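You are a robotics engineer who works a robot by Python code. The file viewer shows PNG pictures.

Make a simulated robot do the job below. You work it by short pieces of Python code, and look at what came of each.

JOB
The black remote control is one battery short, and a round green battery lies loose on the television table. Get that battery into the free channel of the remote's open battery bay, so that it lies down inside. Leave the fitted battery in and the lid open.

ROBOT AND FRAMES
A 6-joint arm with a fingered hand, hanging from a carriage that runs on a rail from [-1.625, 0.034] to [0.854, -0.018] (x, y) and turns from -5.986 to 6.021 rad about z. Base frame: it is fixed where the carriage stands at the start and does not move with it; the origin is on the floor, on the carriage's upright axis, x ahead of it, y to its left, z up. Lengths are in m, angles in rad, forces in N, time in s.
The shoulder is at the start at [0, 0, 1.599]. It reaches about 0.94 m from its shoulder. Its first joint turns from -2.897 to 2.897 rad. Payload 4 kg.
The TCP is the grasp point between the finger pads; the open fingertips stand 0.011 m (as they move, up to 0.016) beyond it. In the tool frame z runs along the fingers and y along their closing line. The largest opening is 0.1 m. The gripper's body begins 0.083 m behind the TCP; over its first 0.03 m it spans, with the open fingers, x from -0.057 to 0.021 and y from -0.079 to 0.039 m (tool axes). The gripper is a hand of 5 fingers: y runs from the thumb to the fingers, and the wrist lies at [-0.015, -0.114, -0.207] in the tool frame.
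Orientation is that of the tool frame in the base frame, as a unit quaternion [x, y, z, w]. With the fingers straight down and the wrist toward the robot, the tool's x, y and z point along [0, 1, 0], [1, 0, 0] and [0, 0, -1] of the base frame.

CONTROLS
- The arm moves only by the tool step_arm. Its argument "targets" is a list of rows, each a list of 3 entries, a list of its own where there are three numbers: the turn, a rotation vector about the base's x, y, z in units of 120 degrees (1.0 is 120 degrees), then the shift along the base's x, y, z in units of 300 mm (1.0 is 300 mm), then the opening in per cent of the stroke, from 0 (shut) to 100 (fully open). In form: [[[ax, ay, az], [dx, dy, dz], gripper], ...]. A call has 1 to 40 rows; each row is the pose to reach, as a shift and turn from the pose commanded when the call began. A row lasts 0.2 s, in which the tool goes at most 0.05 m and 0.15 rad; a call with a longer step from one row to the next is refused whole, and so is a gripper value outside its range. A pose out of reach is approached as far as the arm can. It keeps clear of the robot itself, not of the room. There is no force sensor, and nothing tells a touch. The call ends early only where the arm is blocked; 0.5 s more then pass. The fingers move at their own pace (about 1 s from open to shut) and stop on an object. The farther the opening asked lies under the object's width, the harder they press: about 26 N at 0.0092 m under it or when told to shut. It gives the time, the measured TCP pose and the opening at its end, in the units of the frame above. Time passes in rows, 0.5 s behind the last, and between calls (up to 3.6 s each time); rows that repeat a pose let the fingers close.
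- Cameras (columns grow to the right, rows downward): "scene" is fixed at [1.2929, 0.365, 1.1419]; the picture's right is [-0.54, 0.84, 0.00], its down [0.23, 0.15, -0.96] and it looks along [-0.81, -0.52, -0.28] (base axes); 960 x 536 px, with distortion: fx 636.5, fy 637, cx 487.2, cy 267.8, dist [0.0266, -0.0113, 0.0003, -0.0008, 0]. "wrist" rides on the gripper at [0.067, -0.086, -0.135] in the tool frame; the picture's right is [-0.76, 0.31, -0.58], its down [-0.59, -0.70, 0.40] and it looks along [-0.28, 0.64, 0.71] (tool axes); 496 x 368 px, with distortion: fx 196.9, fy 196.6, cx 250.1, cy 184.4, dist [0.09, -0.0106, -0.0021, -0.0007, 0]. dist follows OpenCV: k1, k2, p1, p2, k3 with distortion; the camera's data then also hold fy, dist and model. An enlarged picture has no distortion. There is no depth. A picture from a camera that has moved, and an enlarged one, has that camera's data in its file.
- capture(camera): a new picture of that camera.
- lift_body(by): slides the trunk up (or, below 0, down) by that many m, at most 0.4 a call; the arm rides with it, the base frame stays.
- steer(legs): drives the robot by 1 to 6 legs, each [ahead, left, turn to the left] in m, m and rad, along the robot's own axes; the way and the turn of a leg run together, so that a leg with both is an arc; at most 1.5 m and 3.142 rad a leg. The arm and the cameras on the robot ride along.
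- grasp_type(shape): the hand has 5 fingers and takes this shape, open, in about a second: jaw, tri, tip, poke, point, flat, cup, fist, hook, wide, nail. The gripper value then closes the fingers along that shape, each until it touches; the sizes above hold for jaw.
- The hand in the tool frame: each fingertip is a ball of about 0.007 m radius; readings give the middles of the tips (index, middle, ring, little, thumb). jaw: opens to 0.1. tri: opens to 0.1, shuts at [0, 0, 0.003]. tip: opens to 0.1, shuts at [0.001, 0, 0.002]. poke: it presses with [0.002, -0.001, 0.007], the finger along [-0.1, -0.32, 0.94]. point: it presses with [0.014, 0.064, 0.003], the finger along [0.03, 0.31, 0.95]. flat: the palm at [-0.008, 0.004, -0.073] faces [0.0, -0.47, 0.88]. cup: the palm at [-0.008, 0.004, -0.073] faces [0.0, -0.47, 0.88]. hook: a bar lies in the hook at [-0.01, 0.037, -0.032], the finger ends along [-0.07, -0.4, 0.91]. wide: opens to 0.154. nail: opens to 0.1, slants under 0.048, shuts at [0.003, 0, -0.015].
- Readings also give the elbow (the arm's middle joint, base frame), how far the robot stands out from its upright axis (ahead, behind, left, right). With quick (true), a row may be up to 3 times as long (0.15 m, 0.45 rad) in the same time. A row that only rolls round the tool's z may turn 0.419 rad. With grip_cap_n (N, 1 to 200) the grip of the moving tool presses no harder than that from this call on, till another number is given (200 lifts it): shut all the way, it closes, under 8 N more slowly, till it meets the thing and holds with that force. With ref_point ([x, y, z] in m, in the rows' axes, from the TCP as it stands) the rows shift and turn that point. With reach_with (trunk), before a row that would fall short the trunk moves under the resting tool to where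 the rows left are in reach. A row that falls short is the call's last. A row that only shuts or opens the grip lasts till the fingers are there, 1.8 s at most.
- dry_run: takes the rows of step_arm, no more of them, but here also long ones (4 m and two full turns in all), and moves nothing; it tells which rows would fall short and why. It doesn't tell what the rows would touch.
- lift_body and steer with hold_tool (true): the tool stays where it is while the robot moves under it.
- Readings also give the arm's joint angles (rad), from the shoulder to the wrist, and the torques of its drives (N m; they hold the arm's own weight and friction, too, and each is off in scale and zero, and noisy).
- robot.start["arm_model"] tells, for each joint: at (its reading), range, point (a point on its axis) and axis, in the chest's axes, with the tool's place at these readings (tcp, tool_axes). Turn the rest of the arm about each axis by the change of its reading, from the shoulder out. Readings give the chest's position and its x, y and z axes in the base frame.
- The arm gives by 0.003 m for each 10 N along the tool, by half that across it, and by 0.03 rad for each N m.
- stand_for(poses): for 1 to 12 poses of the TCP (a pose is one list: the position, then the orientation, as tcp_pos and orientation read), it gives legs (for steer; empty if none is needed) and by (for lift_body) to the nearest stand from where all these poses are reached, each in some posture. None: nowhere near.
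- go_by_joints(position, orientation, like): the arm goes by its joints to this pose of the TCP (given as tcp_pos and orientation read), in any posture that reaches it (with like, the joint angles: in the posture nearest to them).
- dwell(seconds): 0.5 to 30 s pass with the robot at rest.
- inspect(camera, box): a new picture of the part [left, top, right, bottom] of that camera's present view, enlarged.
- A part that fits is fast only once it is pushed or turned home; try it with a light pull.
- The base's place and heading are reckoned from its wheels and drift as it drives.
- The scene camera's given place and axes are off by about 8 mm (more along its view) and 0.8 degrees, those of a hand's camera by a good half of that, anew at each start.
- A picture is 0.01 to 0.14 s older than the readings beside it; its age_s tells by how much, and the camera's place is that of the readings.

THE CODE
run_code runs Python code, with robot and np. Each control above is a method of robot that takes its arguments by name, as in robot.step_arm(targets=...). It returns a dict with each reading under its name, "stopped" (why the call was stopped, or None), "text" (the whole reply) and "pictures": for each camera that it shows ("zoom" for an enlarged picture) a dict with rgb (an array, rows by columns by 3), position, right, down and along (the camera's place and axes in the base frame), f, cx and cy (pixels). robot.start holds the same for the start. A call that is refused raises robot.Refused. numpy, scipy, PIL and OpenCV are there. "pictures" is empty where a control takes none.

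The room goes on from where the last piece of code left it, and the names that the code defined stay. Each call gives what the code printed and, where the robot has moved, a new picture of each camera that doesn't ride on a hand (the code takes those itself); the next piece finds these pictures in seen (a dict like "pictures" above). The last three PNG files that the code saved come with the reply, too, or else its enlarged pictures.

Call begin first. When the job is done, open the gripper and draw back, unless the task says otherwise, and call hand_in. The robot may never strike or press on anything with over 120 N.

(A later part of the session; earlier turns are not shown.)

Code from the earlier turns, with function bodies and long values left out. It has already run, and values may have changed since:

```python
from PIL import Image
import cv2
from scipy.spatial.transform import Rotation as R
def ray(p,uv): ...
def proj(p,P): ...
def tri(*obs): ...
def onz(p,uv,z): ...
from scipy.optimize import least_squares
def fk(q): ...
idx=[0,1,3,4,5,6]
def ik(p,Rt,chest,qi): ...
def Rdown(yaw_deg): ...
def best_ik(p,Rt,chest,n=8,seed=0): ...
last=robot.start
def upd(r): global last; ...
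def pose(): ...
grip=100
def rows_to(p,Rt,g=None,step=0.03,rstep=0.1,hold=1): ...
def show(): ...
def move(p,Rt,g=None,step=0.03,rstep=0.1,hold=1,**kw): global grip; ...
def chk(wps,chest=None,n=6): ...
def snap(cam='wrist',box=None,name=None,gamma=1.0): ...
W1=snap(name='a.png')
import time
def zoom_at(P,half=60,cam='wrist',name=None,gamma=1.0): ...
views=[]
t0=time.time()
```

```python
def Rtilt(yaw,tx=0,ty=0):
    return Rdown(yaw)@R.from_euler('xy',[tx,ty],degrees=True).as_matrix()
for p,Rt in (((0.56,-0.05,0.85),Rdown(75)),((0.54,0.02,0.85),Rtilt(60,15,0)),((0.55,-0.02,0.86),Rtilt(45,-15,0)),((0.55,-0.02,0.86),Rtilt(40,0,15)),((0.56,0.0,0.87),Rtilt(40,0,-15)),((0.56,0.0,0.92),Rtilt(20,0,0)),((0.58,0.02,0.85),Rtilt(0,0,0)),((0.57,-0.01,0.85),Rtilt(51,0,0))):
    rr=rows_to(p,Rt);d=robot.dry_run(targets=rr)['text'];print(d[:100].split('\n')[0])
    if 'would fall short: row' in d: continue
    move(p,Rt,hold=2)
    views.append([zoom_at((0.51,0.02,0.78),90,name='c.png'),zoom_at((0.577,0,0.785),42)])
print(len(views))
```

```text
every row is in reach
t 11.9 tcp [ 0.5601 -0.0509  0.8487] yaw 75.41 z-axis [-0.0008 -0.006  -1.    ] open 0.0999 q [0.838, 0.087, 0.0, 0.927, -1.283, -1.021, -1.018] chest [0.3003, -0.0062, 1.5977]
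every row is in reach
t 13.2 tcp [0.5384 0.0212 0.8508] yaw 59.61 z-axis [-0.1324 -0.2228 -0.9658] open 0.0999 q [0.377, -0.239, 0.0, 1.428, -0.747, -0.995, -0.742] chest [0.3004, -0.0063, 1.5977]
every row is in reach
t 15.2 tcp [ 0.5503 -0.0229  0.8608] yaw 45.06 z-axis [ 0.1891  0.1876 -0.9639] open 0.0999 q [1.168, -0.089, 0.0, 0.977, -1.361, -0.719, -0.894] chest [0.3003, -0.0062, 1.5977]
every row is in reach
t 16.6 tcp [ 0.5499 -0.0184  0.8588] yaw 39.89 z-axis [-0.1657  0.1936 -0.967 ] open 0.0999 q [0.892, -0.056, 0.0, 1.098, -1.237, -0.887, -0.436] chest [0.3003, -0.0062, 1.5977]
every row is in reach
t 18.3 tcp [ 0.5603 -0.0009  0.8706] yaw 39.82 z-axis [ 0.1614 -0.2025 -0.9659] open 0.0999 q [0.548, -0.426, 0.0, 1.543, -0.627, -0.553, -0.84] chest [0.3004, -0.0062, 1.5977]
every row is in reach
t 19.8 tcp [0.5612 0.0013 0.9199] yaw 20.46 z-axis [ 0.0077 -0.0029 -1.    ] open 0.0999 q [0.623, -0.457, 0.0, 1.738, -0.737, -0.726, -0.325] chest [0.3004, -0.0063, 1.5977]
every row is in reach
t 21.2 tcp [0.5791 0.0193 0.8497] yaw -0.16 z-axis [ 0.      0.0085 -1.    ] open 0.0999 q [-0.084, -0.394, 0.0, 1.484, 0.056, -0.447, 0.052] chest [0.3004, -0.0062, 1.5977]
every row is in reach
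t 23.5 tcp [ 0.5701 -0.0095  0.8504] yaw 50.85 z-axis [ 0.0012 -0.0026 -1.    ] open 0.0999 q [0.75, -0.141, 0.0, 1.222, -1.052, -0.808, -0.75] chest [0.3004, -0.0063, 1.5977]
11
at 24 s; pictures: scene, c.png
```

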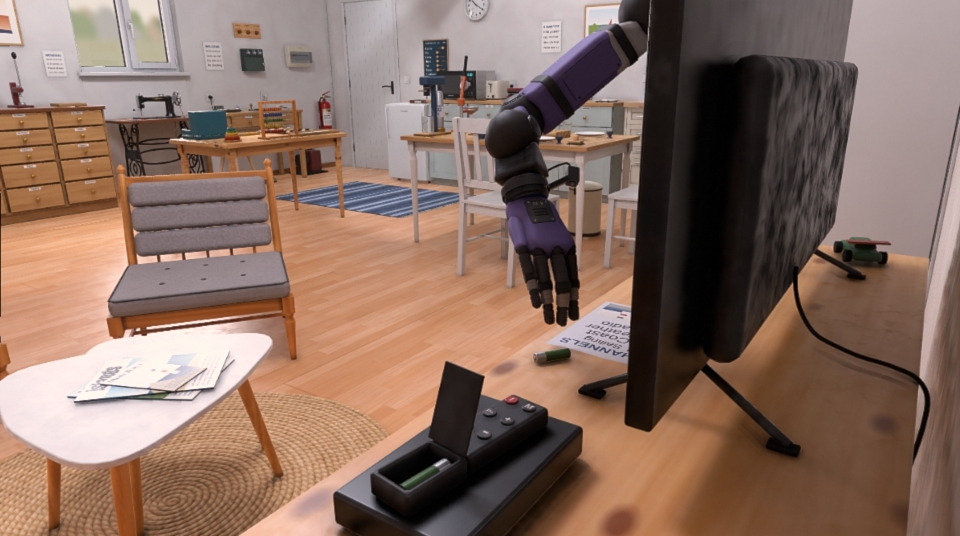

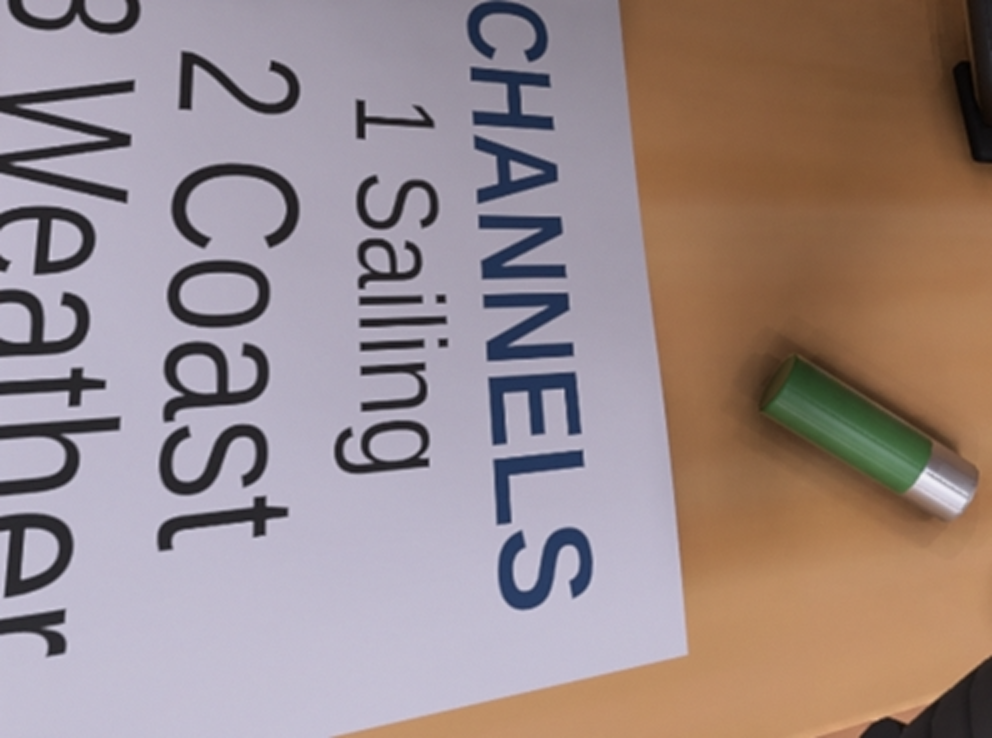

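```python
def rect(p,z,x0,x1,y0,y1,res):
    xs=np.arange(x0,x1,res);ys=np.arange(y1,y0,-res)
    X,Y=np.meshgrid(xs,ys);P=np.stack([X.ravel(),Y.ravel(),np.full(X.size,z)],1)
    uv=proj(p,P).reshape(*X.shape,2).astype(np.float32)
    im=cv2.remap(p['rgb'],uv[...,0],uv[...,1],cv2.INTER_CUBIC)
    H,W=p['rgb'].shape[:2]
    m=(uv[...,0]>1)&(uv[...,0]<W-2)&(uv[...,1]>1)&(uv[...,1]<H-2)
    return im,m,uv
box=(0.40,0.62,-0.06,0.13);res=0.0004
RI=[rect(v[0],0.777,*box,res) for v in views]
sift=cv2.SIFT_create()
G=[cv2.cvtColor(a[0],cv2.COLOR_RGB2GRAY) for a in RI]
ref=10
mref=cv2.erode(RI[ref][1].astype(np.uint8),np.ones((25,25),np.uint8))
xs=np.arange(box[0],box[1],res);mref[:,xs>0.535]=0
pts=cv2.goodFeaturesToTrack(G[ref],80,0.05,14,mask=mref)[:,0]
kr,dr=sift.detectAndCompute(G[ref],RI[ref][1].astype(np.uint8))
obs=[]
for i,g in enumerate(G):
    k,d=sift.detectAndCompute(g,RI[i][1].astype(np.uint8))
    ms=[m for m,n in cv2.BFMatcher().knnMatch(dr,d,k=2) if m.distance<0.8*n.distance and np.linalg.norm(np.array(kr[m.queryIdx].pt)-k[m.trainIdx].pt)<50]
    A,inl=cv2.estimateAffine2D(np.float32([kr[m.queryIdx].pt for m in ms]),np.float32([k[m.trainIdx].pt for m in ms]),ransacReprojThreshold=2)
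    gw=cv2.warpAffine(g,A,g.shape[::-1],flags=cv2.WARP_INVERSE_MAP|cv2.INTER_CUBIC)
    mw=cv2.warpAffine(cv2.erode(RI[i][1].astype(np.uint8),np.ones((25,25),np.uint8)),A,g.shape[::-1],flags=cv2.WARP_INVERSE_MAP|cv2.INTER_NEAREST)
    def nz(a):
        a=a.astype(np.float32);b=cv2.GaussianBlur(a,(0,0),1.0);m=cv2.GaussianBlur(a,(0,0),12)
        return np.clip(128+110*(b-m)/(m+10),0,255).astype(np.uint8)
    p1,st,er=cv2.calcOpticalFlowPyrLK(nz(G[ref]),nz(gw),pts.astype(np.float32),None,winSize=(21,21),maxLevel=1)
    n=0
    for j in range(len(pts)):
        if st[j] and mw[int(pts[j][1]),int(pts[j][0])] and np.linalg.norm(p1[j]-pts[j])<3 and er[j]<12:
            q=A@np.r_[p1[j],1]
            P=np.array([box[0]+q[0]*res,box[3]-q[1]*res,0.777])
            obs.append((i,j,proj(views[i][0],[P])[0]));n+=1
    print(i,inl.sum(),n,A.ravel())
def corr(p,c):
    # c: rotvec (tool axes), shift (tool axes)
    q=dict(p);Rt=p['Rt'];dR=Rt@R.from_rotvec(c[:3]).as_matrix()@Rt.T
    for k in ('right','down','along'): q[k]=dR@p[k]
    q['position']=p['position']+Rt@c[3:6]
    return q
OI=np.array([o[0] for o in obs]);OJ=np.array([o[1] for o in obs]);OU=np.array([o[2] for o in obs])
P0=np.stack([box[0]+pts[:,0]*res,box[3]-pts[:,1]*res],1)
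nv=len(views)
def resid(x,sp=0.0004,sr=0.0015):
    c=x[:6];z=x[6];dv=x[7:7+6*nv].reshape(nv,6);P=np.c_[x[7+6*nv:].reshape(-1,2),np.full(len(pts),z)]
    out=[]
    for i in range(nv):
        m=OI==i
        out.append((proj(corr(views[i][0],c+dv[i]),P[OJ[m]])-OU[m]).ravel()/0.5)
    out+= [(dv[:,:3]/sr).ravel(),(dv[:,3:]/sp).ravel(),c[:3]/0.008,c[3:]/0.005]
    return np.concatenate(out)
s=least_squares(resid,np.r_[np.zeros(6),0.777,np.zeros(6*nv),P0.ravel()],loss='soft_l1',x_scale=0.001)
print('c',s.x[:6],'z',s.x[6]);print(s.x[7:7+6*nv].reshape(nv,6));print('rms px',np.sqrt(np.mean((s.fun[:2*len(obs)]*0.5)**2)))
cov=np.linalg.pinv(s.jac.T@s.jac);print('sd',np.sqrt(np.diag(cov))[:7])
CW=s.x[:6].copy();ZT=s.x[6]
```

```text
0 188 65 [ 0.9978 -0.0021  1.9728 -0.0012  0.9994  3.8023]
1 181 59 [0.9965 0.0005 1.1787 0.0002 0.9934 6.0396]
2 96 38 [ 0.9935 -0.0042  2.9997  0.0074  1.0033 -4.436 ]
3 183 72 [ 0.9999 -0.0008  5.4102 -0.0037  0.9952  7.4241]
4 204 72 [ 1.0019 -0.0003 -0.3184  0.0019  1.0046  0.193 ]
5 198 73 [ 0.9921  0.0003 -0.2596  0.0003  0.9896  4.5913]
6 219 72 [ 0.9935 -0.0016 -1.5395  0.001   0.9929  4.3731]
7 162 61 [ 1.0016  0.0011  0.5566  0.003   1.005  -2.1972]
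8 200 71 [ 0.9994 -0.0022  1.1061  0.004   1.0045 -2.9915]
9 125 47 [ 0.992  -0.0041 -4.7245  0.0072  1.0045 -8.2936]
10 404 76 [ 1. -0. -0. -0.  1.  0.]
c [-0.0034  0.0099 -0.0032  0.0005  0.0011 -0.0043] z 0.776729307511478
[[-0.0003 -0.0003  0.0004 -0.0001  0.0002  0.0004]
 [-0.0011  0.0011  0.      0.0004  0.0002 -0.0003]
 [ 0.0021  0.0001 -0.0006  0.0001 -0.0006  0.0001]
 [-0.0014  0.0002  0.0002  0.0001  0.0001  0.0011]
 [-0.0003 -0.0009 -0.0014 -0.0001  0.0002  0.    ]
 [-0.0001 -0.0006  0.0017 -0.0002  0.     -0.0002]
 [-0.0008  0.0002 -0.0005  0.      0.0002 -0.0004]
 [ 0.0013  0.0003  0.0008 -0.     -0.0005  0.0003]
 [ 0.0036  0.0003 -0.0002  0.0001 -0.0007 -0.0008]
 [-0.0014  0.001  -0.0017  0.0001  0.0006 -0.0005]
 [ 0.0006 -0.0011  0.0012 -0.0004 -0.0001  0.0008]]
rms px 0.14263994611551162
sd [0.0015 0.0017 0.0046 0.0011 0.001  0.0017 0.0011]
at 24 s; pictures: none, as the robot has not moved
```

```python
DV=s.x[7:7+6*nv].reshape(nv,6)
def green(im):
    a=im.astype(float);return (a[...,1]-a[...,0])/(a[...,1]+a[...,0]+10)
def cyl_pts(c,d,L,r,n=40):
    d=d/np.linalg.norm(d);a=np.cross(d,[0,0,1.]);a/=np.linalg.norm(a);b=np.cross(d,a)
    t=np.linspace(0,2*np.pi,n,endpoint=False);ring=r*(np.outer(np.cos(t),a)+np.outer(np.sin(t),b))
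    return np.r_[c+d*L/2+ring,c-d*L/2+ring]
def gcont(p,thr=0.03):
    m=(cv2.GaussianBlur(green(p['rgb']),(0,0),0.8)>thr).astype(np.uint8)
    m=cv2.morphologyEx(m,cv2.MORPH_CLOSE,np.ones((5,5),np.uint8))
    cs,_=cv2.findContours(m,cv2.RETR_EXTERNAL,cv2.CHAIN_APPROX_NONE)
    c=max(cs,key=cv2.contourArea)[:,0].astype(float);return c
def hull_d(uv,c):
    h=cv2.convexHull(uv.astype(np.float32),returnPoints=False)[:,0];H=uv[h]
    e=np.roll(H,-1,0)-H;n=np.c_[e[:,1],-e[:,0]];n/=np.linalg.norm(n,axis=1)[:,None]+1e-12
    n*=np.sign(np.sum(n*(H-H.mean(0)),1))[:,None]
    return np.max(np.einsum('ijk,jk->ij',c[:,None]-H[None],n),1)
cs=[gcont(v[1])[::4] for v in views]
def rb(x):
    d=np.array([np.cos(x[3]),np.sin(x[3]),0]);P=cyl_pts(x[:3],d,x[4],x[5])
    return np.concatenate([hull_d(proj(corr(views[i][1],CW+DV[i]),P),cs[i]) for i in range(nv)])
sb=least_squares(rb,[0.572,0.004,0.784,-0.67,0.038,0.007],loss='cauchy',f_scale=1.5,x_scale=[.001,.001,.001,.02,.001,.001])
print(sb.x,np.degrees(sb.x[3]),np.median(np.abs(sb.fun)))
x=sb.x;d=np.array([np.cos(x[3]),np.sin(x[3]),0]);neg=x[:3]-d*x[4]/2
ims=[]
for i in (0,2,5,9):
    p=corr(views[i][1],CW+DV[i]);im=p['rgb'].copy()
    for L in (x[4],0.05):
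        for u in proj(p,cyl_pts(neg+d*L/2,d,L,x[5])): cv2.circle(im,(int(round(u[0])),int(round(u[1]))),1,(255,0,0),-1)
    ims.append(im[:366,:494])
Image.fromarray(np.vstack([np.hstack(ims[:2]),np.hstack(ims[2:])])).save('a.png')
print('neg end',neg,'centre',neg+d*0.025)
```

```text
[ 0.5806  0.0042  0.7824 -0.6507  0.0336  0.0059] -37.28261128941149 0.5561592209819488
neg end [0.5672 0.0144 0.7824] centre [ 0.5871 -0.0008  0.7824]
at 24 s; pictures: a.png
```

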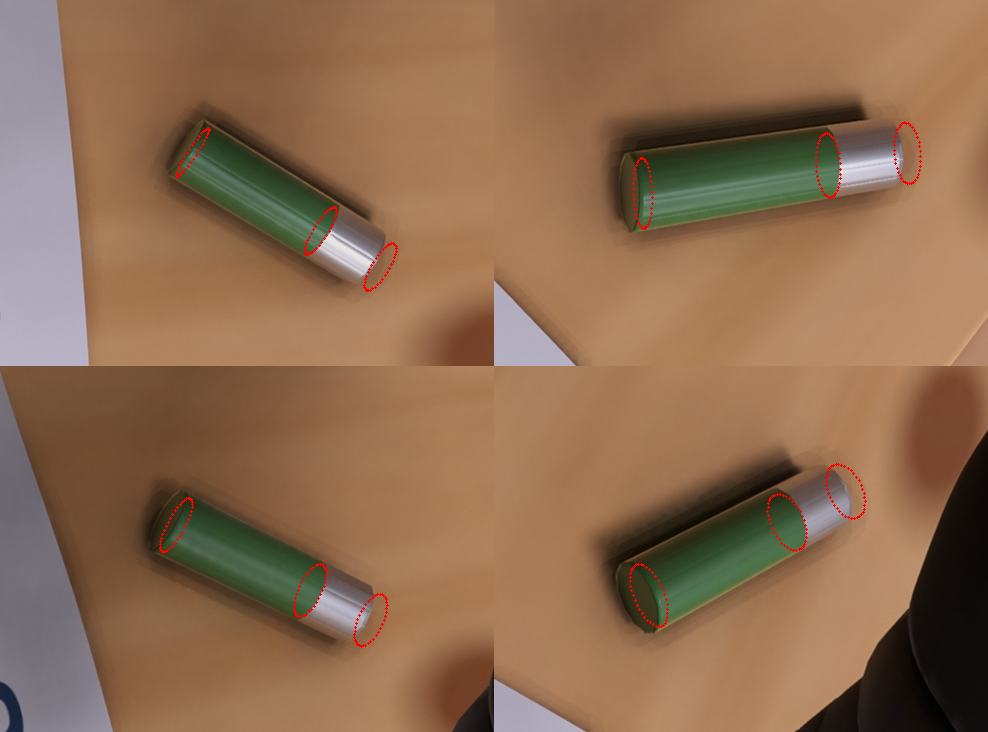

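```python
man={0:[(205,120),(168,173),(385,236),(357,284),(290,175),(260,227),(184,142)],
     2:[(135,152),(141,232),(125,188),(392,119),(398,188),(260,136),(270,209),(409,152)],
     5:[(185,124),(152,183),(372,222),(348,278),(280,174),(250,232),(161,147)],
     9:[(127,199),(160,266),(130,240),(335,98),(352,161),(230,149),(255,213),(356,130)]}
def rb2(x):
    d=np.array([np.cos(x[3]),np.sin(x[3]),0]);P=cyl_pts(x[:3],d,x[4],x[5])
    return np.concatenate([hull_d(proj(corr(views[i][1],CW+DV[i]),P),np.array(man[i],float)) for i in man])
sb=least_squares(rb2,[0.585,0.001,0.7835,-0.65,0.049,0.007],loss='soft_l1',f_scale=1.5,x_scale=[.001,.001,.001,.02,.001,.001])
print(sb.x,np.degrees(sb.x[3]),np.round(sb.fun,1))
x=sb.x;d=np.array([np.cos(x[3]),np.sin(x[3]),0])
ims=[]
for i in (0,2,5,9):
    p=corr(views[i][1],CW+DV[i]);im=p['rgb'].copy()
    for u in proj(p,cyl_pts(x[:3],d,x[4],x[5])): cv2.circle(im,(int(round(u[0])),int(round(u[1]))),1,(255,0,0),-1)
    ims.append(im[:366,:494])
Image.fromarray(np.vstack([np.hstack(ims[:2]),np.hstack(ims[2:])])).save('a.png')
BAT=x.copy()
def setgrip(g,n=2,**kw):
    global grip
    grip=g
    r=upd(robot.step_arm(targets=[[[0,0,0],[0,0,0],float(g)]]*n,**kw));print(g,'open',r['opening'],r['fingertips']);return r
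ims=[];ims2=[]
for sh in ('tri','tip','nail'):
    r=upd(robot.grasp_type(shape=sh));print(sh,r['fingertips'])
    for g in (26,14):
        setgrip(g)
        ims.append(snap('wrist',[180,170,310,266],gamma=0.6)['rgb'][:360,:490])
        ims2.append(zoom_at(pose()[0]+[0,0,0.01],60,'scene')['rgb'][::2,::2][:265,:475])
def grid(ims,nc,name,gamma=1.0):
    h=min(i.shape[0] for i in ims);w=min(i.shape[1] for i in ims)
    ims=[i[:h,:w] for i in ims]
    while len(ims)%nc: ims.append(ims[0]*0)
    a=np.vstack([np.hstack(ims[k:k+nc]) for k in range(0,len(ims),nc)])
    Image.fromarray((255*(a/255.)**gamma).astype(np.uint8)).save(name)
grid(ims,2,'b.png',0.7);grid(ims2,2,'c.png',0.7)
```

```text
[ 0.5852  0.0012  0.782  -0.6552  0.0483  0.0067] -37.540659182801114 [ 0.6 -0.4  0.3  0.6 -0.8 -1.9 -1.   0.3  0.5  1.4  0.8 -1.1  0.5 -1.2 -0.8  0.7 -0.9 -1.   1.8 -0.8  0.8 -0.2 -0.4  1.  -0.   3.2  1.3 -1.8  0.2
 -1.1]
tri [[0.009, 0.0555, -0.0005], [-0.0091, 0.057, 0.0039], [-0.0251, -0.0163, -0.0382], [-0.0359, -0.0125, -0.0403], [-0.0002, -0.0583, 0.0027]]
26 open 0.0248 [[0.0082, 0.0199, 0.0039], [-0.0089, 0.0203, 0.0042], [-0.0224, -0.0152, -0.0405], [-0.0331, -0.0161, -0.0494], [-0.0003, -0.0204, 0.0029]]
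14 open 0.0103 [[0.0076, 0.0092, 0.0027], [-0.0085, 0.0105, 0.0012], [-0.0226, -0.0178, -0.0439], [-0.0328, -0.0169, -0.0515], [0.0008, -0.0047, 0.0005]]
tip [[0.0013, 0.0545, 0.0], [-0.0089, -0.0098, -0.0284], [-0.0235, -0.0172, -0.0417], [-0.0333, -0.0163, -0.0492], [0.0001, -0.056, 0.0034]]
26 open 0.0245 [[0.0005, 0.0189, 0.0041], [-0.0076, -0.0117, -0.0329], [-0.0231, -0.0169, -0.0411], [-0.0333, -0.0163, -0.0492], [0.0005, -0.0209, 0.002]]
14 open 0.0222 [[0.001, 0.0142, 0.003], [-0.0084, -0.0105, -0.0319], [-0.0231, -0.0169, -0.0411], [-0.0332, -0.015, -0.0487], [0.0001, -0.0148, 0.0026]]
nail [[0.0011, 0.055, 0.0003], [-0.0084, -0.0105, -0.0319], [-0.0231, -0.0169, -0.0411], [-0.0332, -0.015, -0.0487], [0.0003, -0.0564, 0.0042]]
26 open 0.0248 [[0.0029, 0.0204, -0.0139], [-0.0088, -0.011, -0.0319], [-0.0234, -0.0163, -0.0413], [-0.0332, -0.015, -0.0487], [0.0027, -0.0198, -0.0143]]
14 open 0.0125 [[0.0025, 0.0145, -0.0139], [-0.0092, -0.0115, -0.0318], [-0.0225, -0.0171, -0.0407], [-0.033, -0.0164, -0.0494], [0.0031, -0.0157, -0.0149]]
at 43 s; pictures: scene, a.png, b.png, c.png
```

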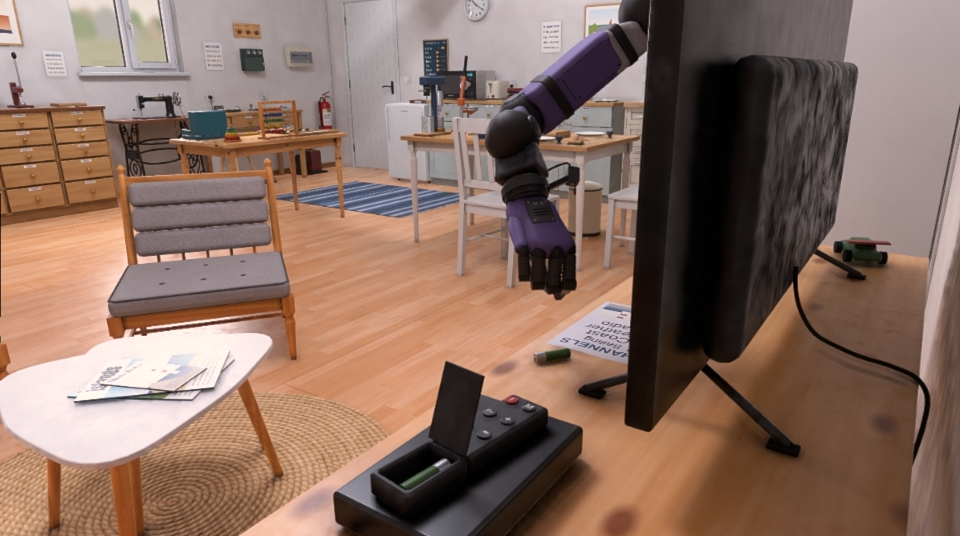

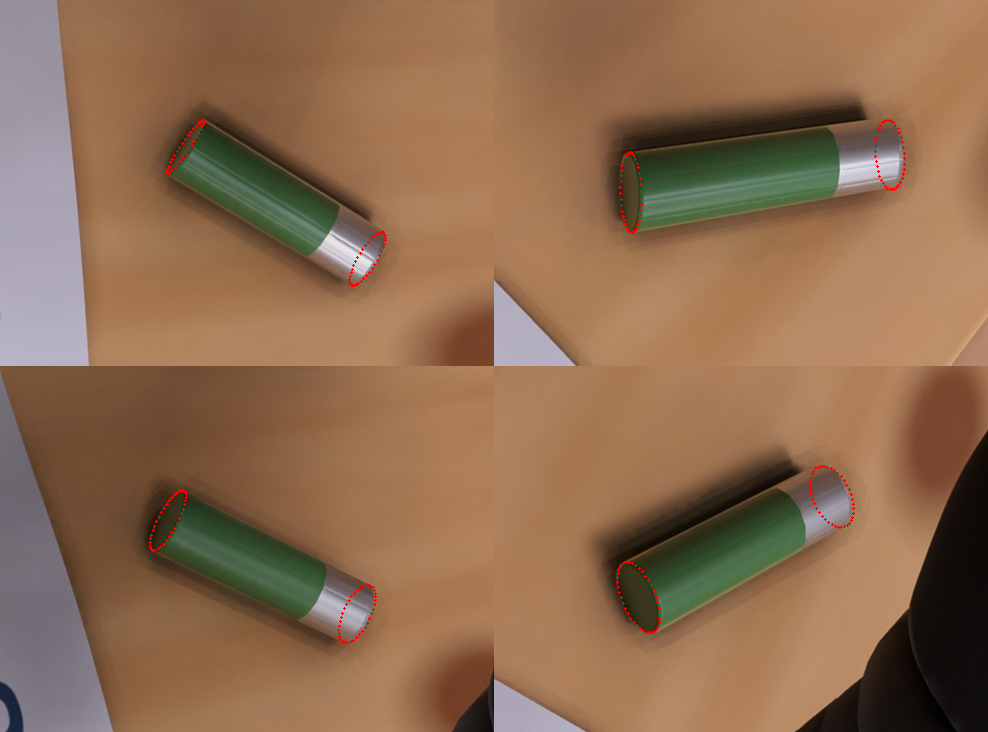

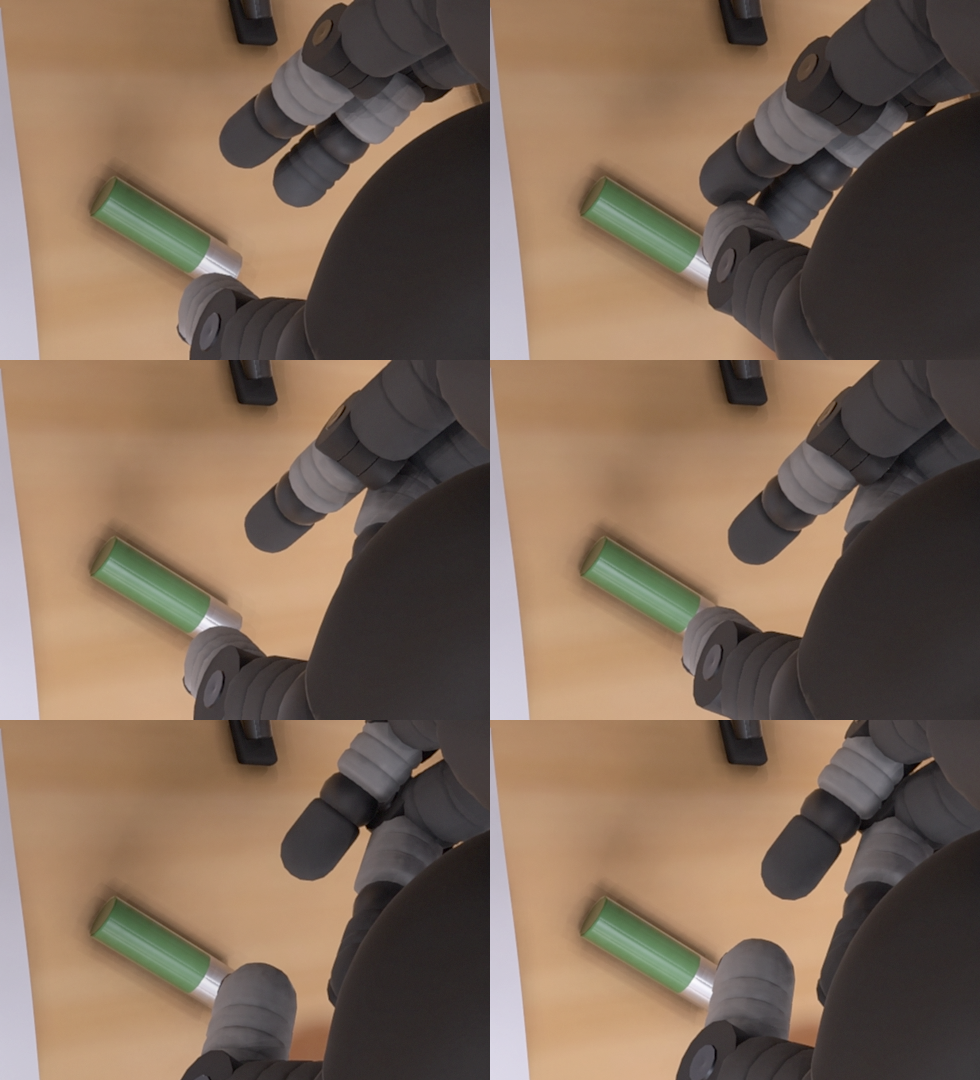

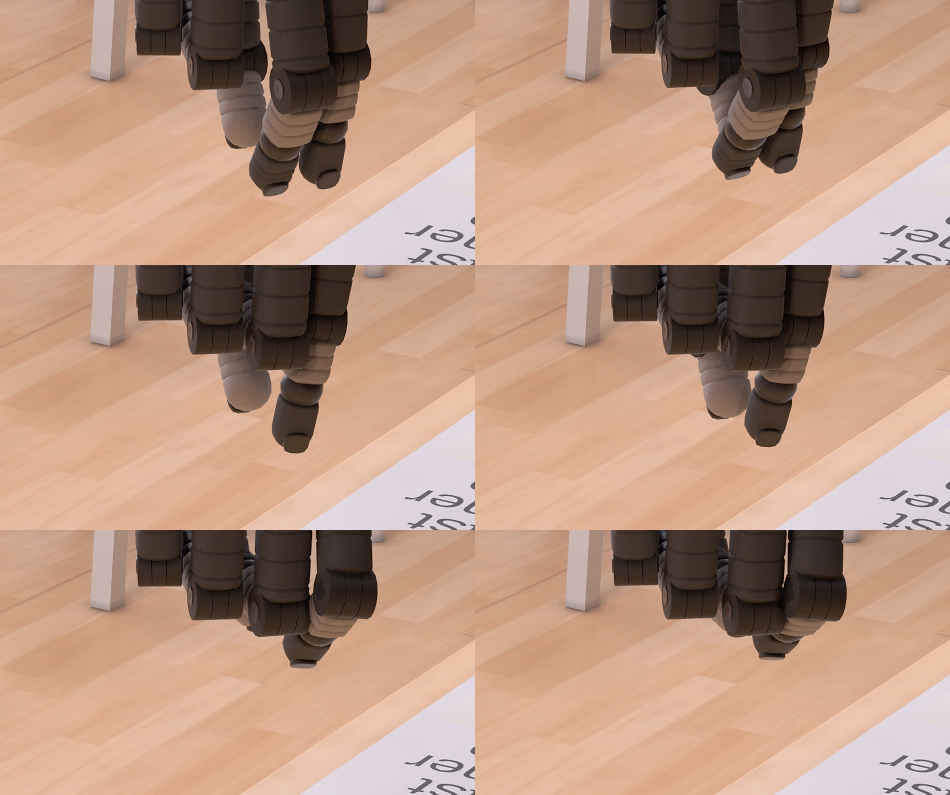

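```python
r=upd(robot.grasp_type(shape='tri'));grip=100
setgrip(34,n=4)
YB=52.5
move((0.5855,0.001,0.825),Rdown(YB),hold=2,step=0.015)
move((0.5855,0.001,0.806),Rdown(YB),hold=2,step=0.01)
print(last['fingertips'])
def overlay(p,groups,name,gamma=0.7,sc=2):
    im=(255*(p['rgb']/255.)**gamma).astype(np.uint8)
    if im.shape[1]>600: sc=1
    im=cv2.resize(im,None,fx=sc,fy=sc,interpolation=cv2.INTER_CUBIC)
    for P,col in groups:
        for u in proj(p,np.array(P)):
            cv2.circle(im,(int(round(u[0]*sc+(sc-1)/2)),int(round(u[1]*sc+(sc-1)/2))),1,col,-1)
    Image.fromarray(im).save(name)
def tips():
    p,Rm=pose();return p+np.array(last['fingertips'])@Rm.T
def ball(p,c,r=0.007):
    v=c-p['position'];v/=np.linalg.norm(v);a=np.cross(v,[0,0,1.]);a/=np.linalg.norm(a);b=np.cross(v,a)
    t=np.linspace(0,2*np.pi,40);return c+r*(np.outer(np.cos(t),a)+np.outer(np.sin(t),b))
p=corr(zoom_at(BAT[:3]+[0,0,0.008],48),CW);A1=p
db=np.array([np.cos(BAT[3]),np.sin(BAT[3]),0])
overlay(p,[(cyl_pts(BAT[:3],db,BAT[4],BAT[5]),(255,0,0))]+[(ball(p,t),(0,255,255)) for t in tips()[[0,1,4]]],'a.png')
A2=snap('scene',[490,290,620,380],'b.png',0.7)
```

```text
34 open 0.0335 [[0.0078, 0.0239, 0.0041], [-0.009, 0.0242, 0.0044], [-0.0225, -0.0171, -0.0407], [-0.034, -0.0154, -0.0485], [0.0, -0.0245, 0.0033]]
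t 46.9 tcp [0.5853 0.0012 0.8235] yaw 52.44 z-axis [-0.0006 -0.0019 -1.    ] open 0.0334 q [0.648, -0.072, 0.0, 1.058, -0.932, -0.726, -0.829] chest [0.3004, -0.0063, 1.5977]
t 47.8 tcp [ 0.5856 -0.0008  0.8067] yaw 52.44 z-axis [ 0.  0. -1.] open 0.0334 q [0.639, -0.037, 0.0, 0.949, -0.88, -0.675, -0.899] chest [0.3004, -0.0062, 1.5977]
[[0.0078, 0.0239, 0.0041], [-0.009, 0.0242, 0.0044], [-0.0225, -0.0171, -0.0407], [-0.034, -0.0154, -0.0485], [0.0, -0.0245, 0.0033]]
at 48 s; pictures: scene, a.png, b.png
```

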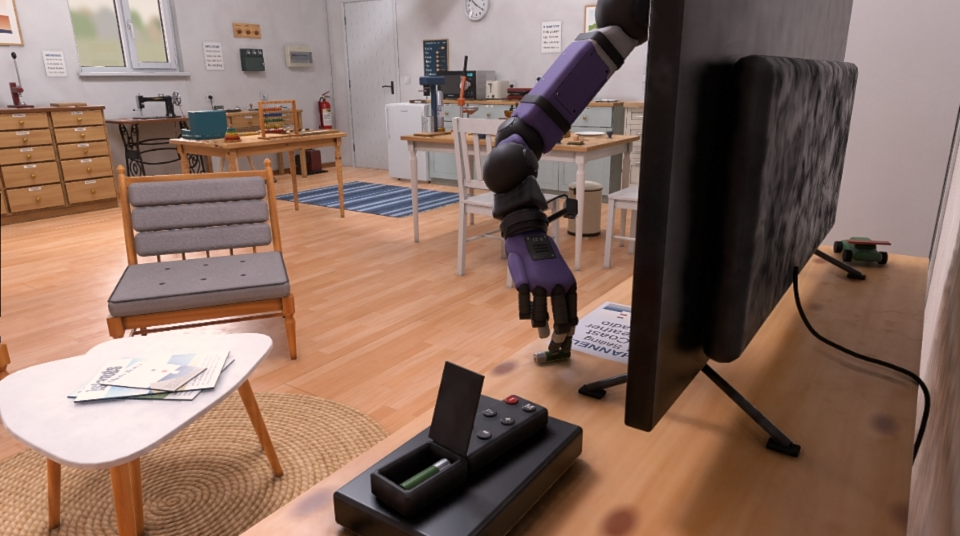

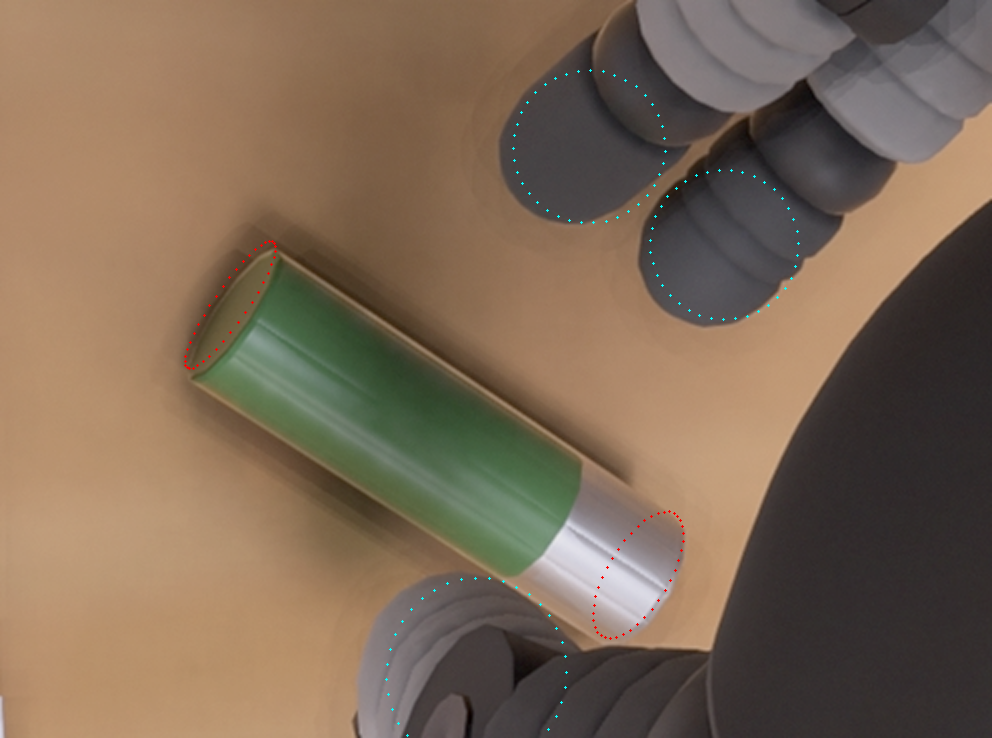

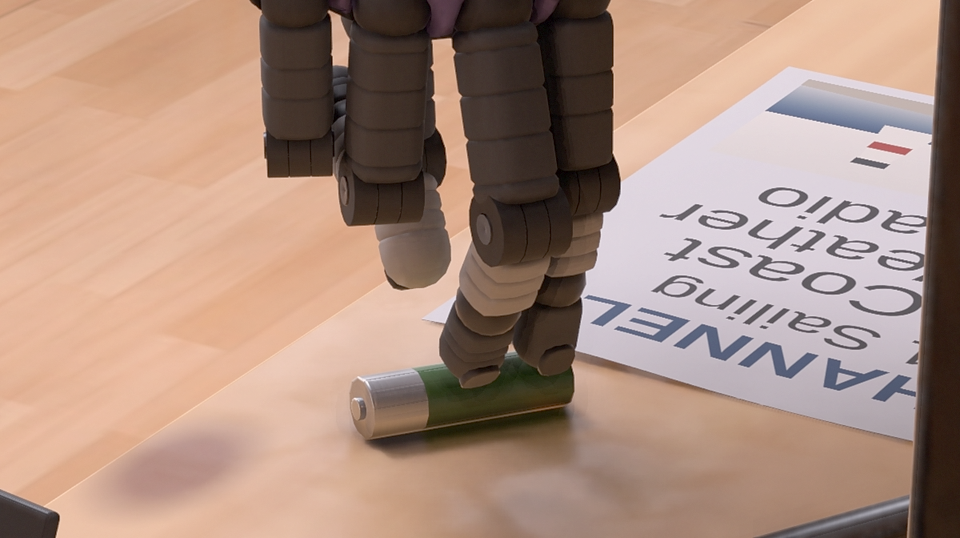

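```python
move((0.5850,0.0008,0.796),Rdown(YB),hold=2,step=0.005)
move((0.5850,0.0008,0.7895),Rdown(YB),hold=2,step=0.003)
print(last['fingertips'],last['joint torques'])
p=corr(zoom_at(BAT[:3]+[0,0,0.003],48),CW);A1=p
overlay(p,[(cyl_pts(BAT[:3],db,BAT[4],BAT[5]),(255,0,0))]+[(ball(p,t),(0,255,255)) for t in tips()[[0,1,4]]],'a.png')
A2=snap('scene',[490,300,620,390],'b.png',0.7)
```

```text
t 48.9 tcp [0.585  0.0029 0.7954] yaw 52.44 z-axis [-0.0019  0.0006 -1.    ] open 0.0334 q [0.628, -0.016, 0.0, 0.881, -0.846, -0.641, -0.937] chest [0.3004, -0.0062, 1.5977]
t 50.0 tcp [ 0.5856 -0.0001  0.7904] yaw 52.66 z-axis [ 0.0051  0.0025 -1.    ] open 0.0334 q [0.637, 0.01, 0.0, 0.817, -0.834, -0.616, -0.979] chest [0.3004, -0.0062, 1.5977]
[[0.0078, 0.0239, 0.0041], [-0.009, 0.0242, 0.0044], [-0.0225, -0.0171, -0.0407], [-0.034, -0.0154, -0.0485], [0.0, -0.0245, 0.0033]] [-0.08, 6.82, -0.31, 3.91, -1.34, 0.36, -0.09]
at 50 s; pictures: scene, a.png, b.png
```

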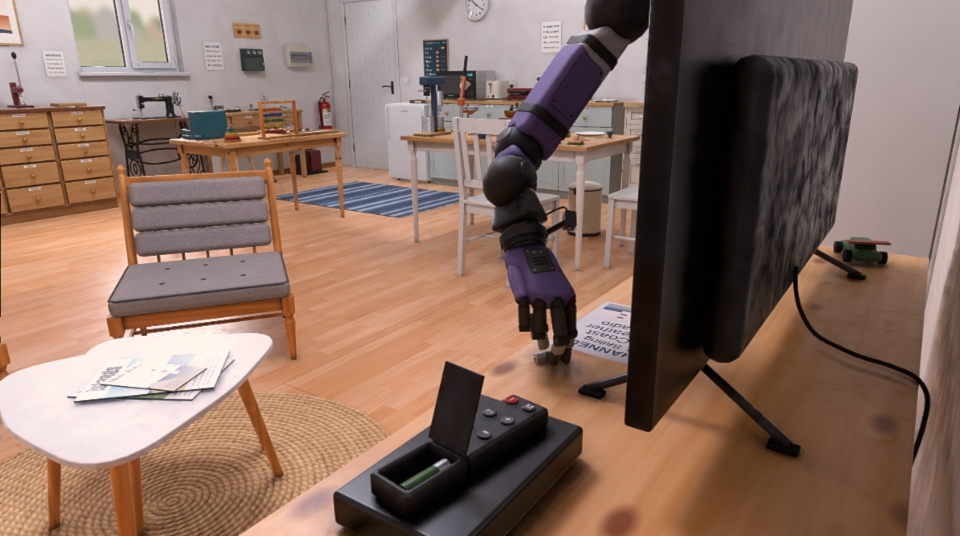

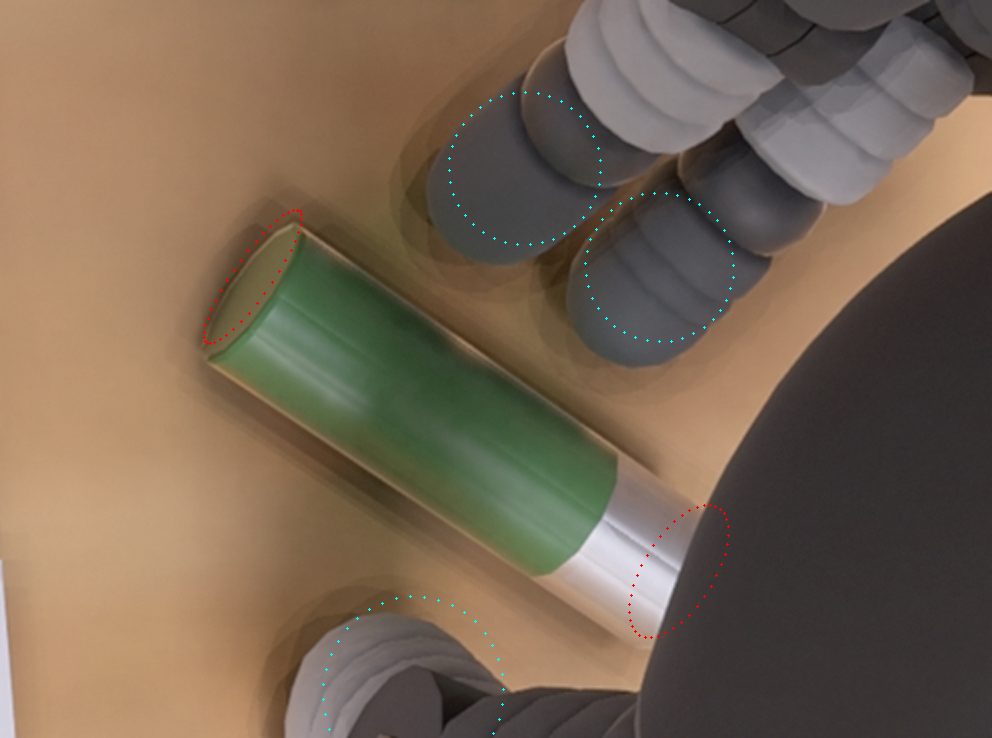

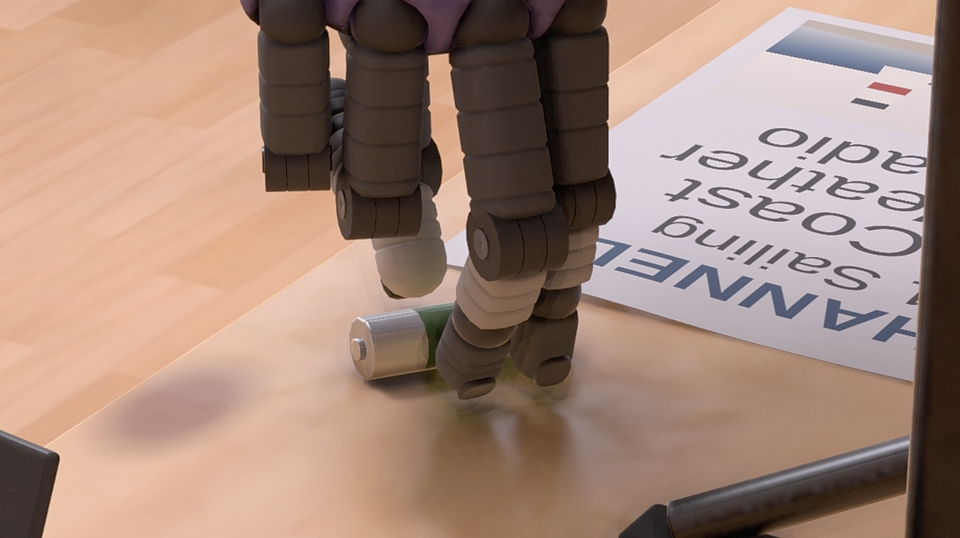

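```python
def camrel(p):
    Rt=p['Rt'];return Rt.T@(p['position']-p['tcp']),Rt.T@np.stack([p['right'],p['down'],p['along']],1)
for v in views: print(camrel(v[0])[0],camrel(v[0])[1][:,2])
p=snap();print(camrel(p)[0],camrel(p)[1][:,2])
for k in range(3):
    r=upd(robot.dwell(seconds=0.5));show();p=snap();print(camrel(p)[0],camrel(p)[1][:,2],p['position'])
```

```text
[ 0.068  -0.0858 -0.1354] [-0.284   0.6398  0.7141]
[ 0.068  -0.0864 -0.1345] [-0.2863  0.6413  0.7119]
[ 0.0662 -0.0865 -0.1332] [-0.2828  0.6418  0.7128]
[ 0.0692 -0.0863 -0.136 ] [-0.2854  0.6418  0.7118]
[ 0.0659 -0.0872 -0.134 ] [-0.2835  0.643   0.7115]
[ 0.0685 -0.0853 -0.1331] [-0.2835  0.6415  0.7128]
[ 0.0667 -0.0862 -0.1337] [-0.2827  0.642   0.7128]
[ 0.0678 -0.0851 -0.1342] [-0.282   0.6425  0.7125]
[ 0.0658 -0.0869 -0.1329] [-0.2832  0.643   0.7116]
[ 0.0666 -0.0876 -0.134 ] [-0.2867  0.6394  0.7135]
[ 0.0683 -0.0865 -0.1355] [-0.2807  0.6429  0.7126]
[ 0.0672 -0.0875 -0.1337] [-0.2824  0.6407  0.714 ]
t 50.5 tcp [ 0.5856 -0.      0.7905] yaw 52.66 z-axis [ 0.0051  0.0025 -1.    ] open 0.0334 q [0.635, 0.01, 0.0, 0.819, -0.834, -0.616, -0.979] chest [0.3004, -0.0062, 1.5977]
[ 0.0672 -0.0875 -0.1337] [-0.2822  0.6407  0.7141] [ 0.4784 -0.0291  0.9236]
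t 51.0 tcp [ 0.5855 -0.      0.7905] yaw 52.66 z-axis [ 0.0051  0.0025 -1.    ] open 0.0334 q [0.635, 0.01, 0.0, 0.819, -0.834, -0.616, -0.979] chest [0.3004, -0.0062, 1.5977]
[ 0.0672 -0.0874 -0.1337] [-0.2822  0.6407  0.7141] [ 0.4784 -0.0291  0.9236]
t 51.5 tcp [ 0.5855 -0.      0.7905] yaw 52.66 z-axis [ 0.0051  0.0025 -1.    ] open 0.0334 q [0.635, 0.01, 0.0, 0.819, -0.834, -0.616, -0.979] chest [0.3004, -0.0062, 1.5977]
[ 0.0672 -0.0874 -0.1337] [-0.2822  0.6407  0.7141] [ 0.4784 -0.0291  0.9236]
at 52 s; pictures: scene
```

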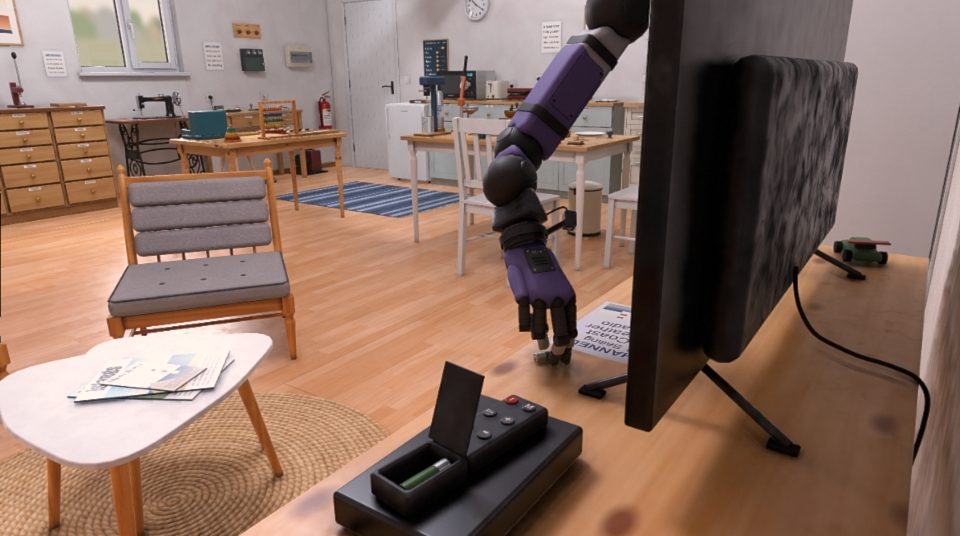

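```python
mp=np.mean([camrel(v[0])[0] for v in views],0);mR=R.from_matrix([camrel(v[0])[1] for v in views]).mean().as_matrix()
print(mp,mR.T)
MP=mp+CW[3:];MR=R.from_rotvec(CW[:3]).as_matrix()@mR
def intool(p):
    q=dict(p);q['position']=MP;q['right'],q['down'],q['along']=MR.T;return q
def sc2(pts): return (np.array(pts,float)-0.5)/2
def cylT(x,L=0.0483,r=0.0067):
    d=np.array([-np.cos(x[3])*np.cos(x[4]),np.sin(x[3])*np.cos(x[4]),np.sin(x[4])]);return cyl_pts(x[:3],d,L,r)
pt=intool(A1)
mp_=sc2([(297,222),(207,359),(232,287),(450,335),(617,455),(380,470),(540,576),(630,640),(700,512)])
f=lambda x:np.r_[hull_d(proj(pt,cylT(x)),mp_),(x[2]-0.0085)/0.001,x[4]/0.005]
s1=least_squares(f,[0,0,0.008,0,0],x_scale=[.001,.001,.001,.02,.02]);print(s1.x,s1.fun)
overlay(pt,[(cylT(s1.x),(255,0,0))]+[(ball(pt,t),(0,255,255)) for t in np.array(last['fingertips'])[[0,1,4]]],'a.png')
```

```text
[ 0.0674 -0.0863 -0.1342] [[-0.757   0.3062 -0.5772]
 [-0.5886 -0.7032  0.399 ]
 [-0.2837  0.6417  0.7125]]
[-0.0003  0.0024  0.0101 -0.0043  0.0006] [ 1.0461  1.0459 -0.2563 -1.1141 -1.9176 -1.3036 -2.0915 -0.7211 -1.2387  1.6     0.1181]
at 52 s; pictures: a.png
```

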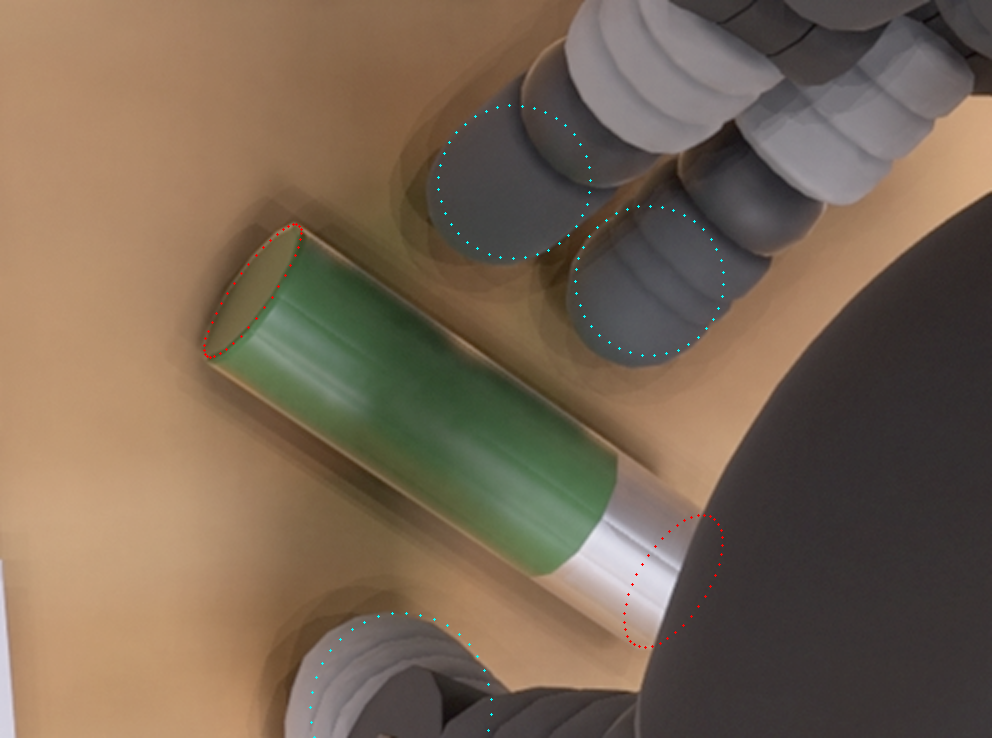

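```python
def rel(d,rv=(0,0,0),g=None,step=0.005,rstep=0.08,hold=2,**kw):
    global grip
    d=np.array(d,float);rv=np.array(rv,float)
    n=max(1,int(np.ceil(max(np.linalg.norm(d)/step,np.linalg.norm(rv)/rstep))))
    if g is not None: grip=g
    rows=[[list(rv*k/n/np.radians(120)),list(d*k/n/0.3),float(grip)] for k in range(1,n+1)]
    r=upd(robot.step_arm(targets=rows+[rows[-1]]*hold,**kw));show();return r
Rm=Rdown(YB)
rel(Rm@[0,0.0015,0.0025],step=0.0015)
print(last['fingertips'],last['joint torques'])
A1=snap('wrist',[180,190,276,262],'a.png',0.7)
A2=snap('scene',[510,325,600,380],'b.png',0.7)
```

```text
t 52.4 tcp [0.5868 0.0014 0.7882] yaw 52.66 z-axis [ 0.0051  0.0025 -1.    ] open 0.0334 q [0.623, 0.017, 0.0, 0.801, -0.826, -0.604, -0.981] chest [0.3004, -0.0062, 1.5977]
[[0.0078, 0.0239, 0.0041], [-0.009, 0.0242, 0.0044], [-0.0225, -0.0171, -0.0407], [-0.034, -0.0154, -0.0485], [0.0, -0.0245, 0.0033]] [0.78, 6.89, -0.33, 3.79, -1.34, 0.43, -0.15]
at 52 s; pictures: scene, a.png, b.png
```

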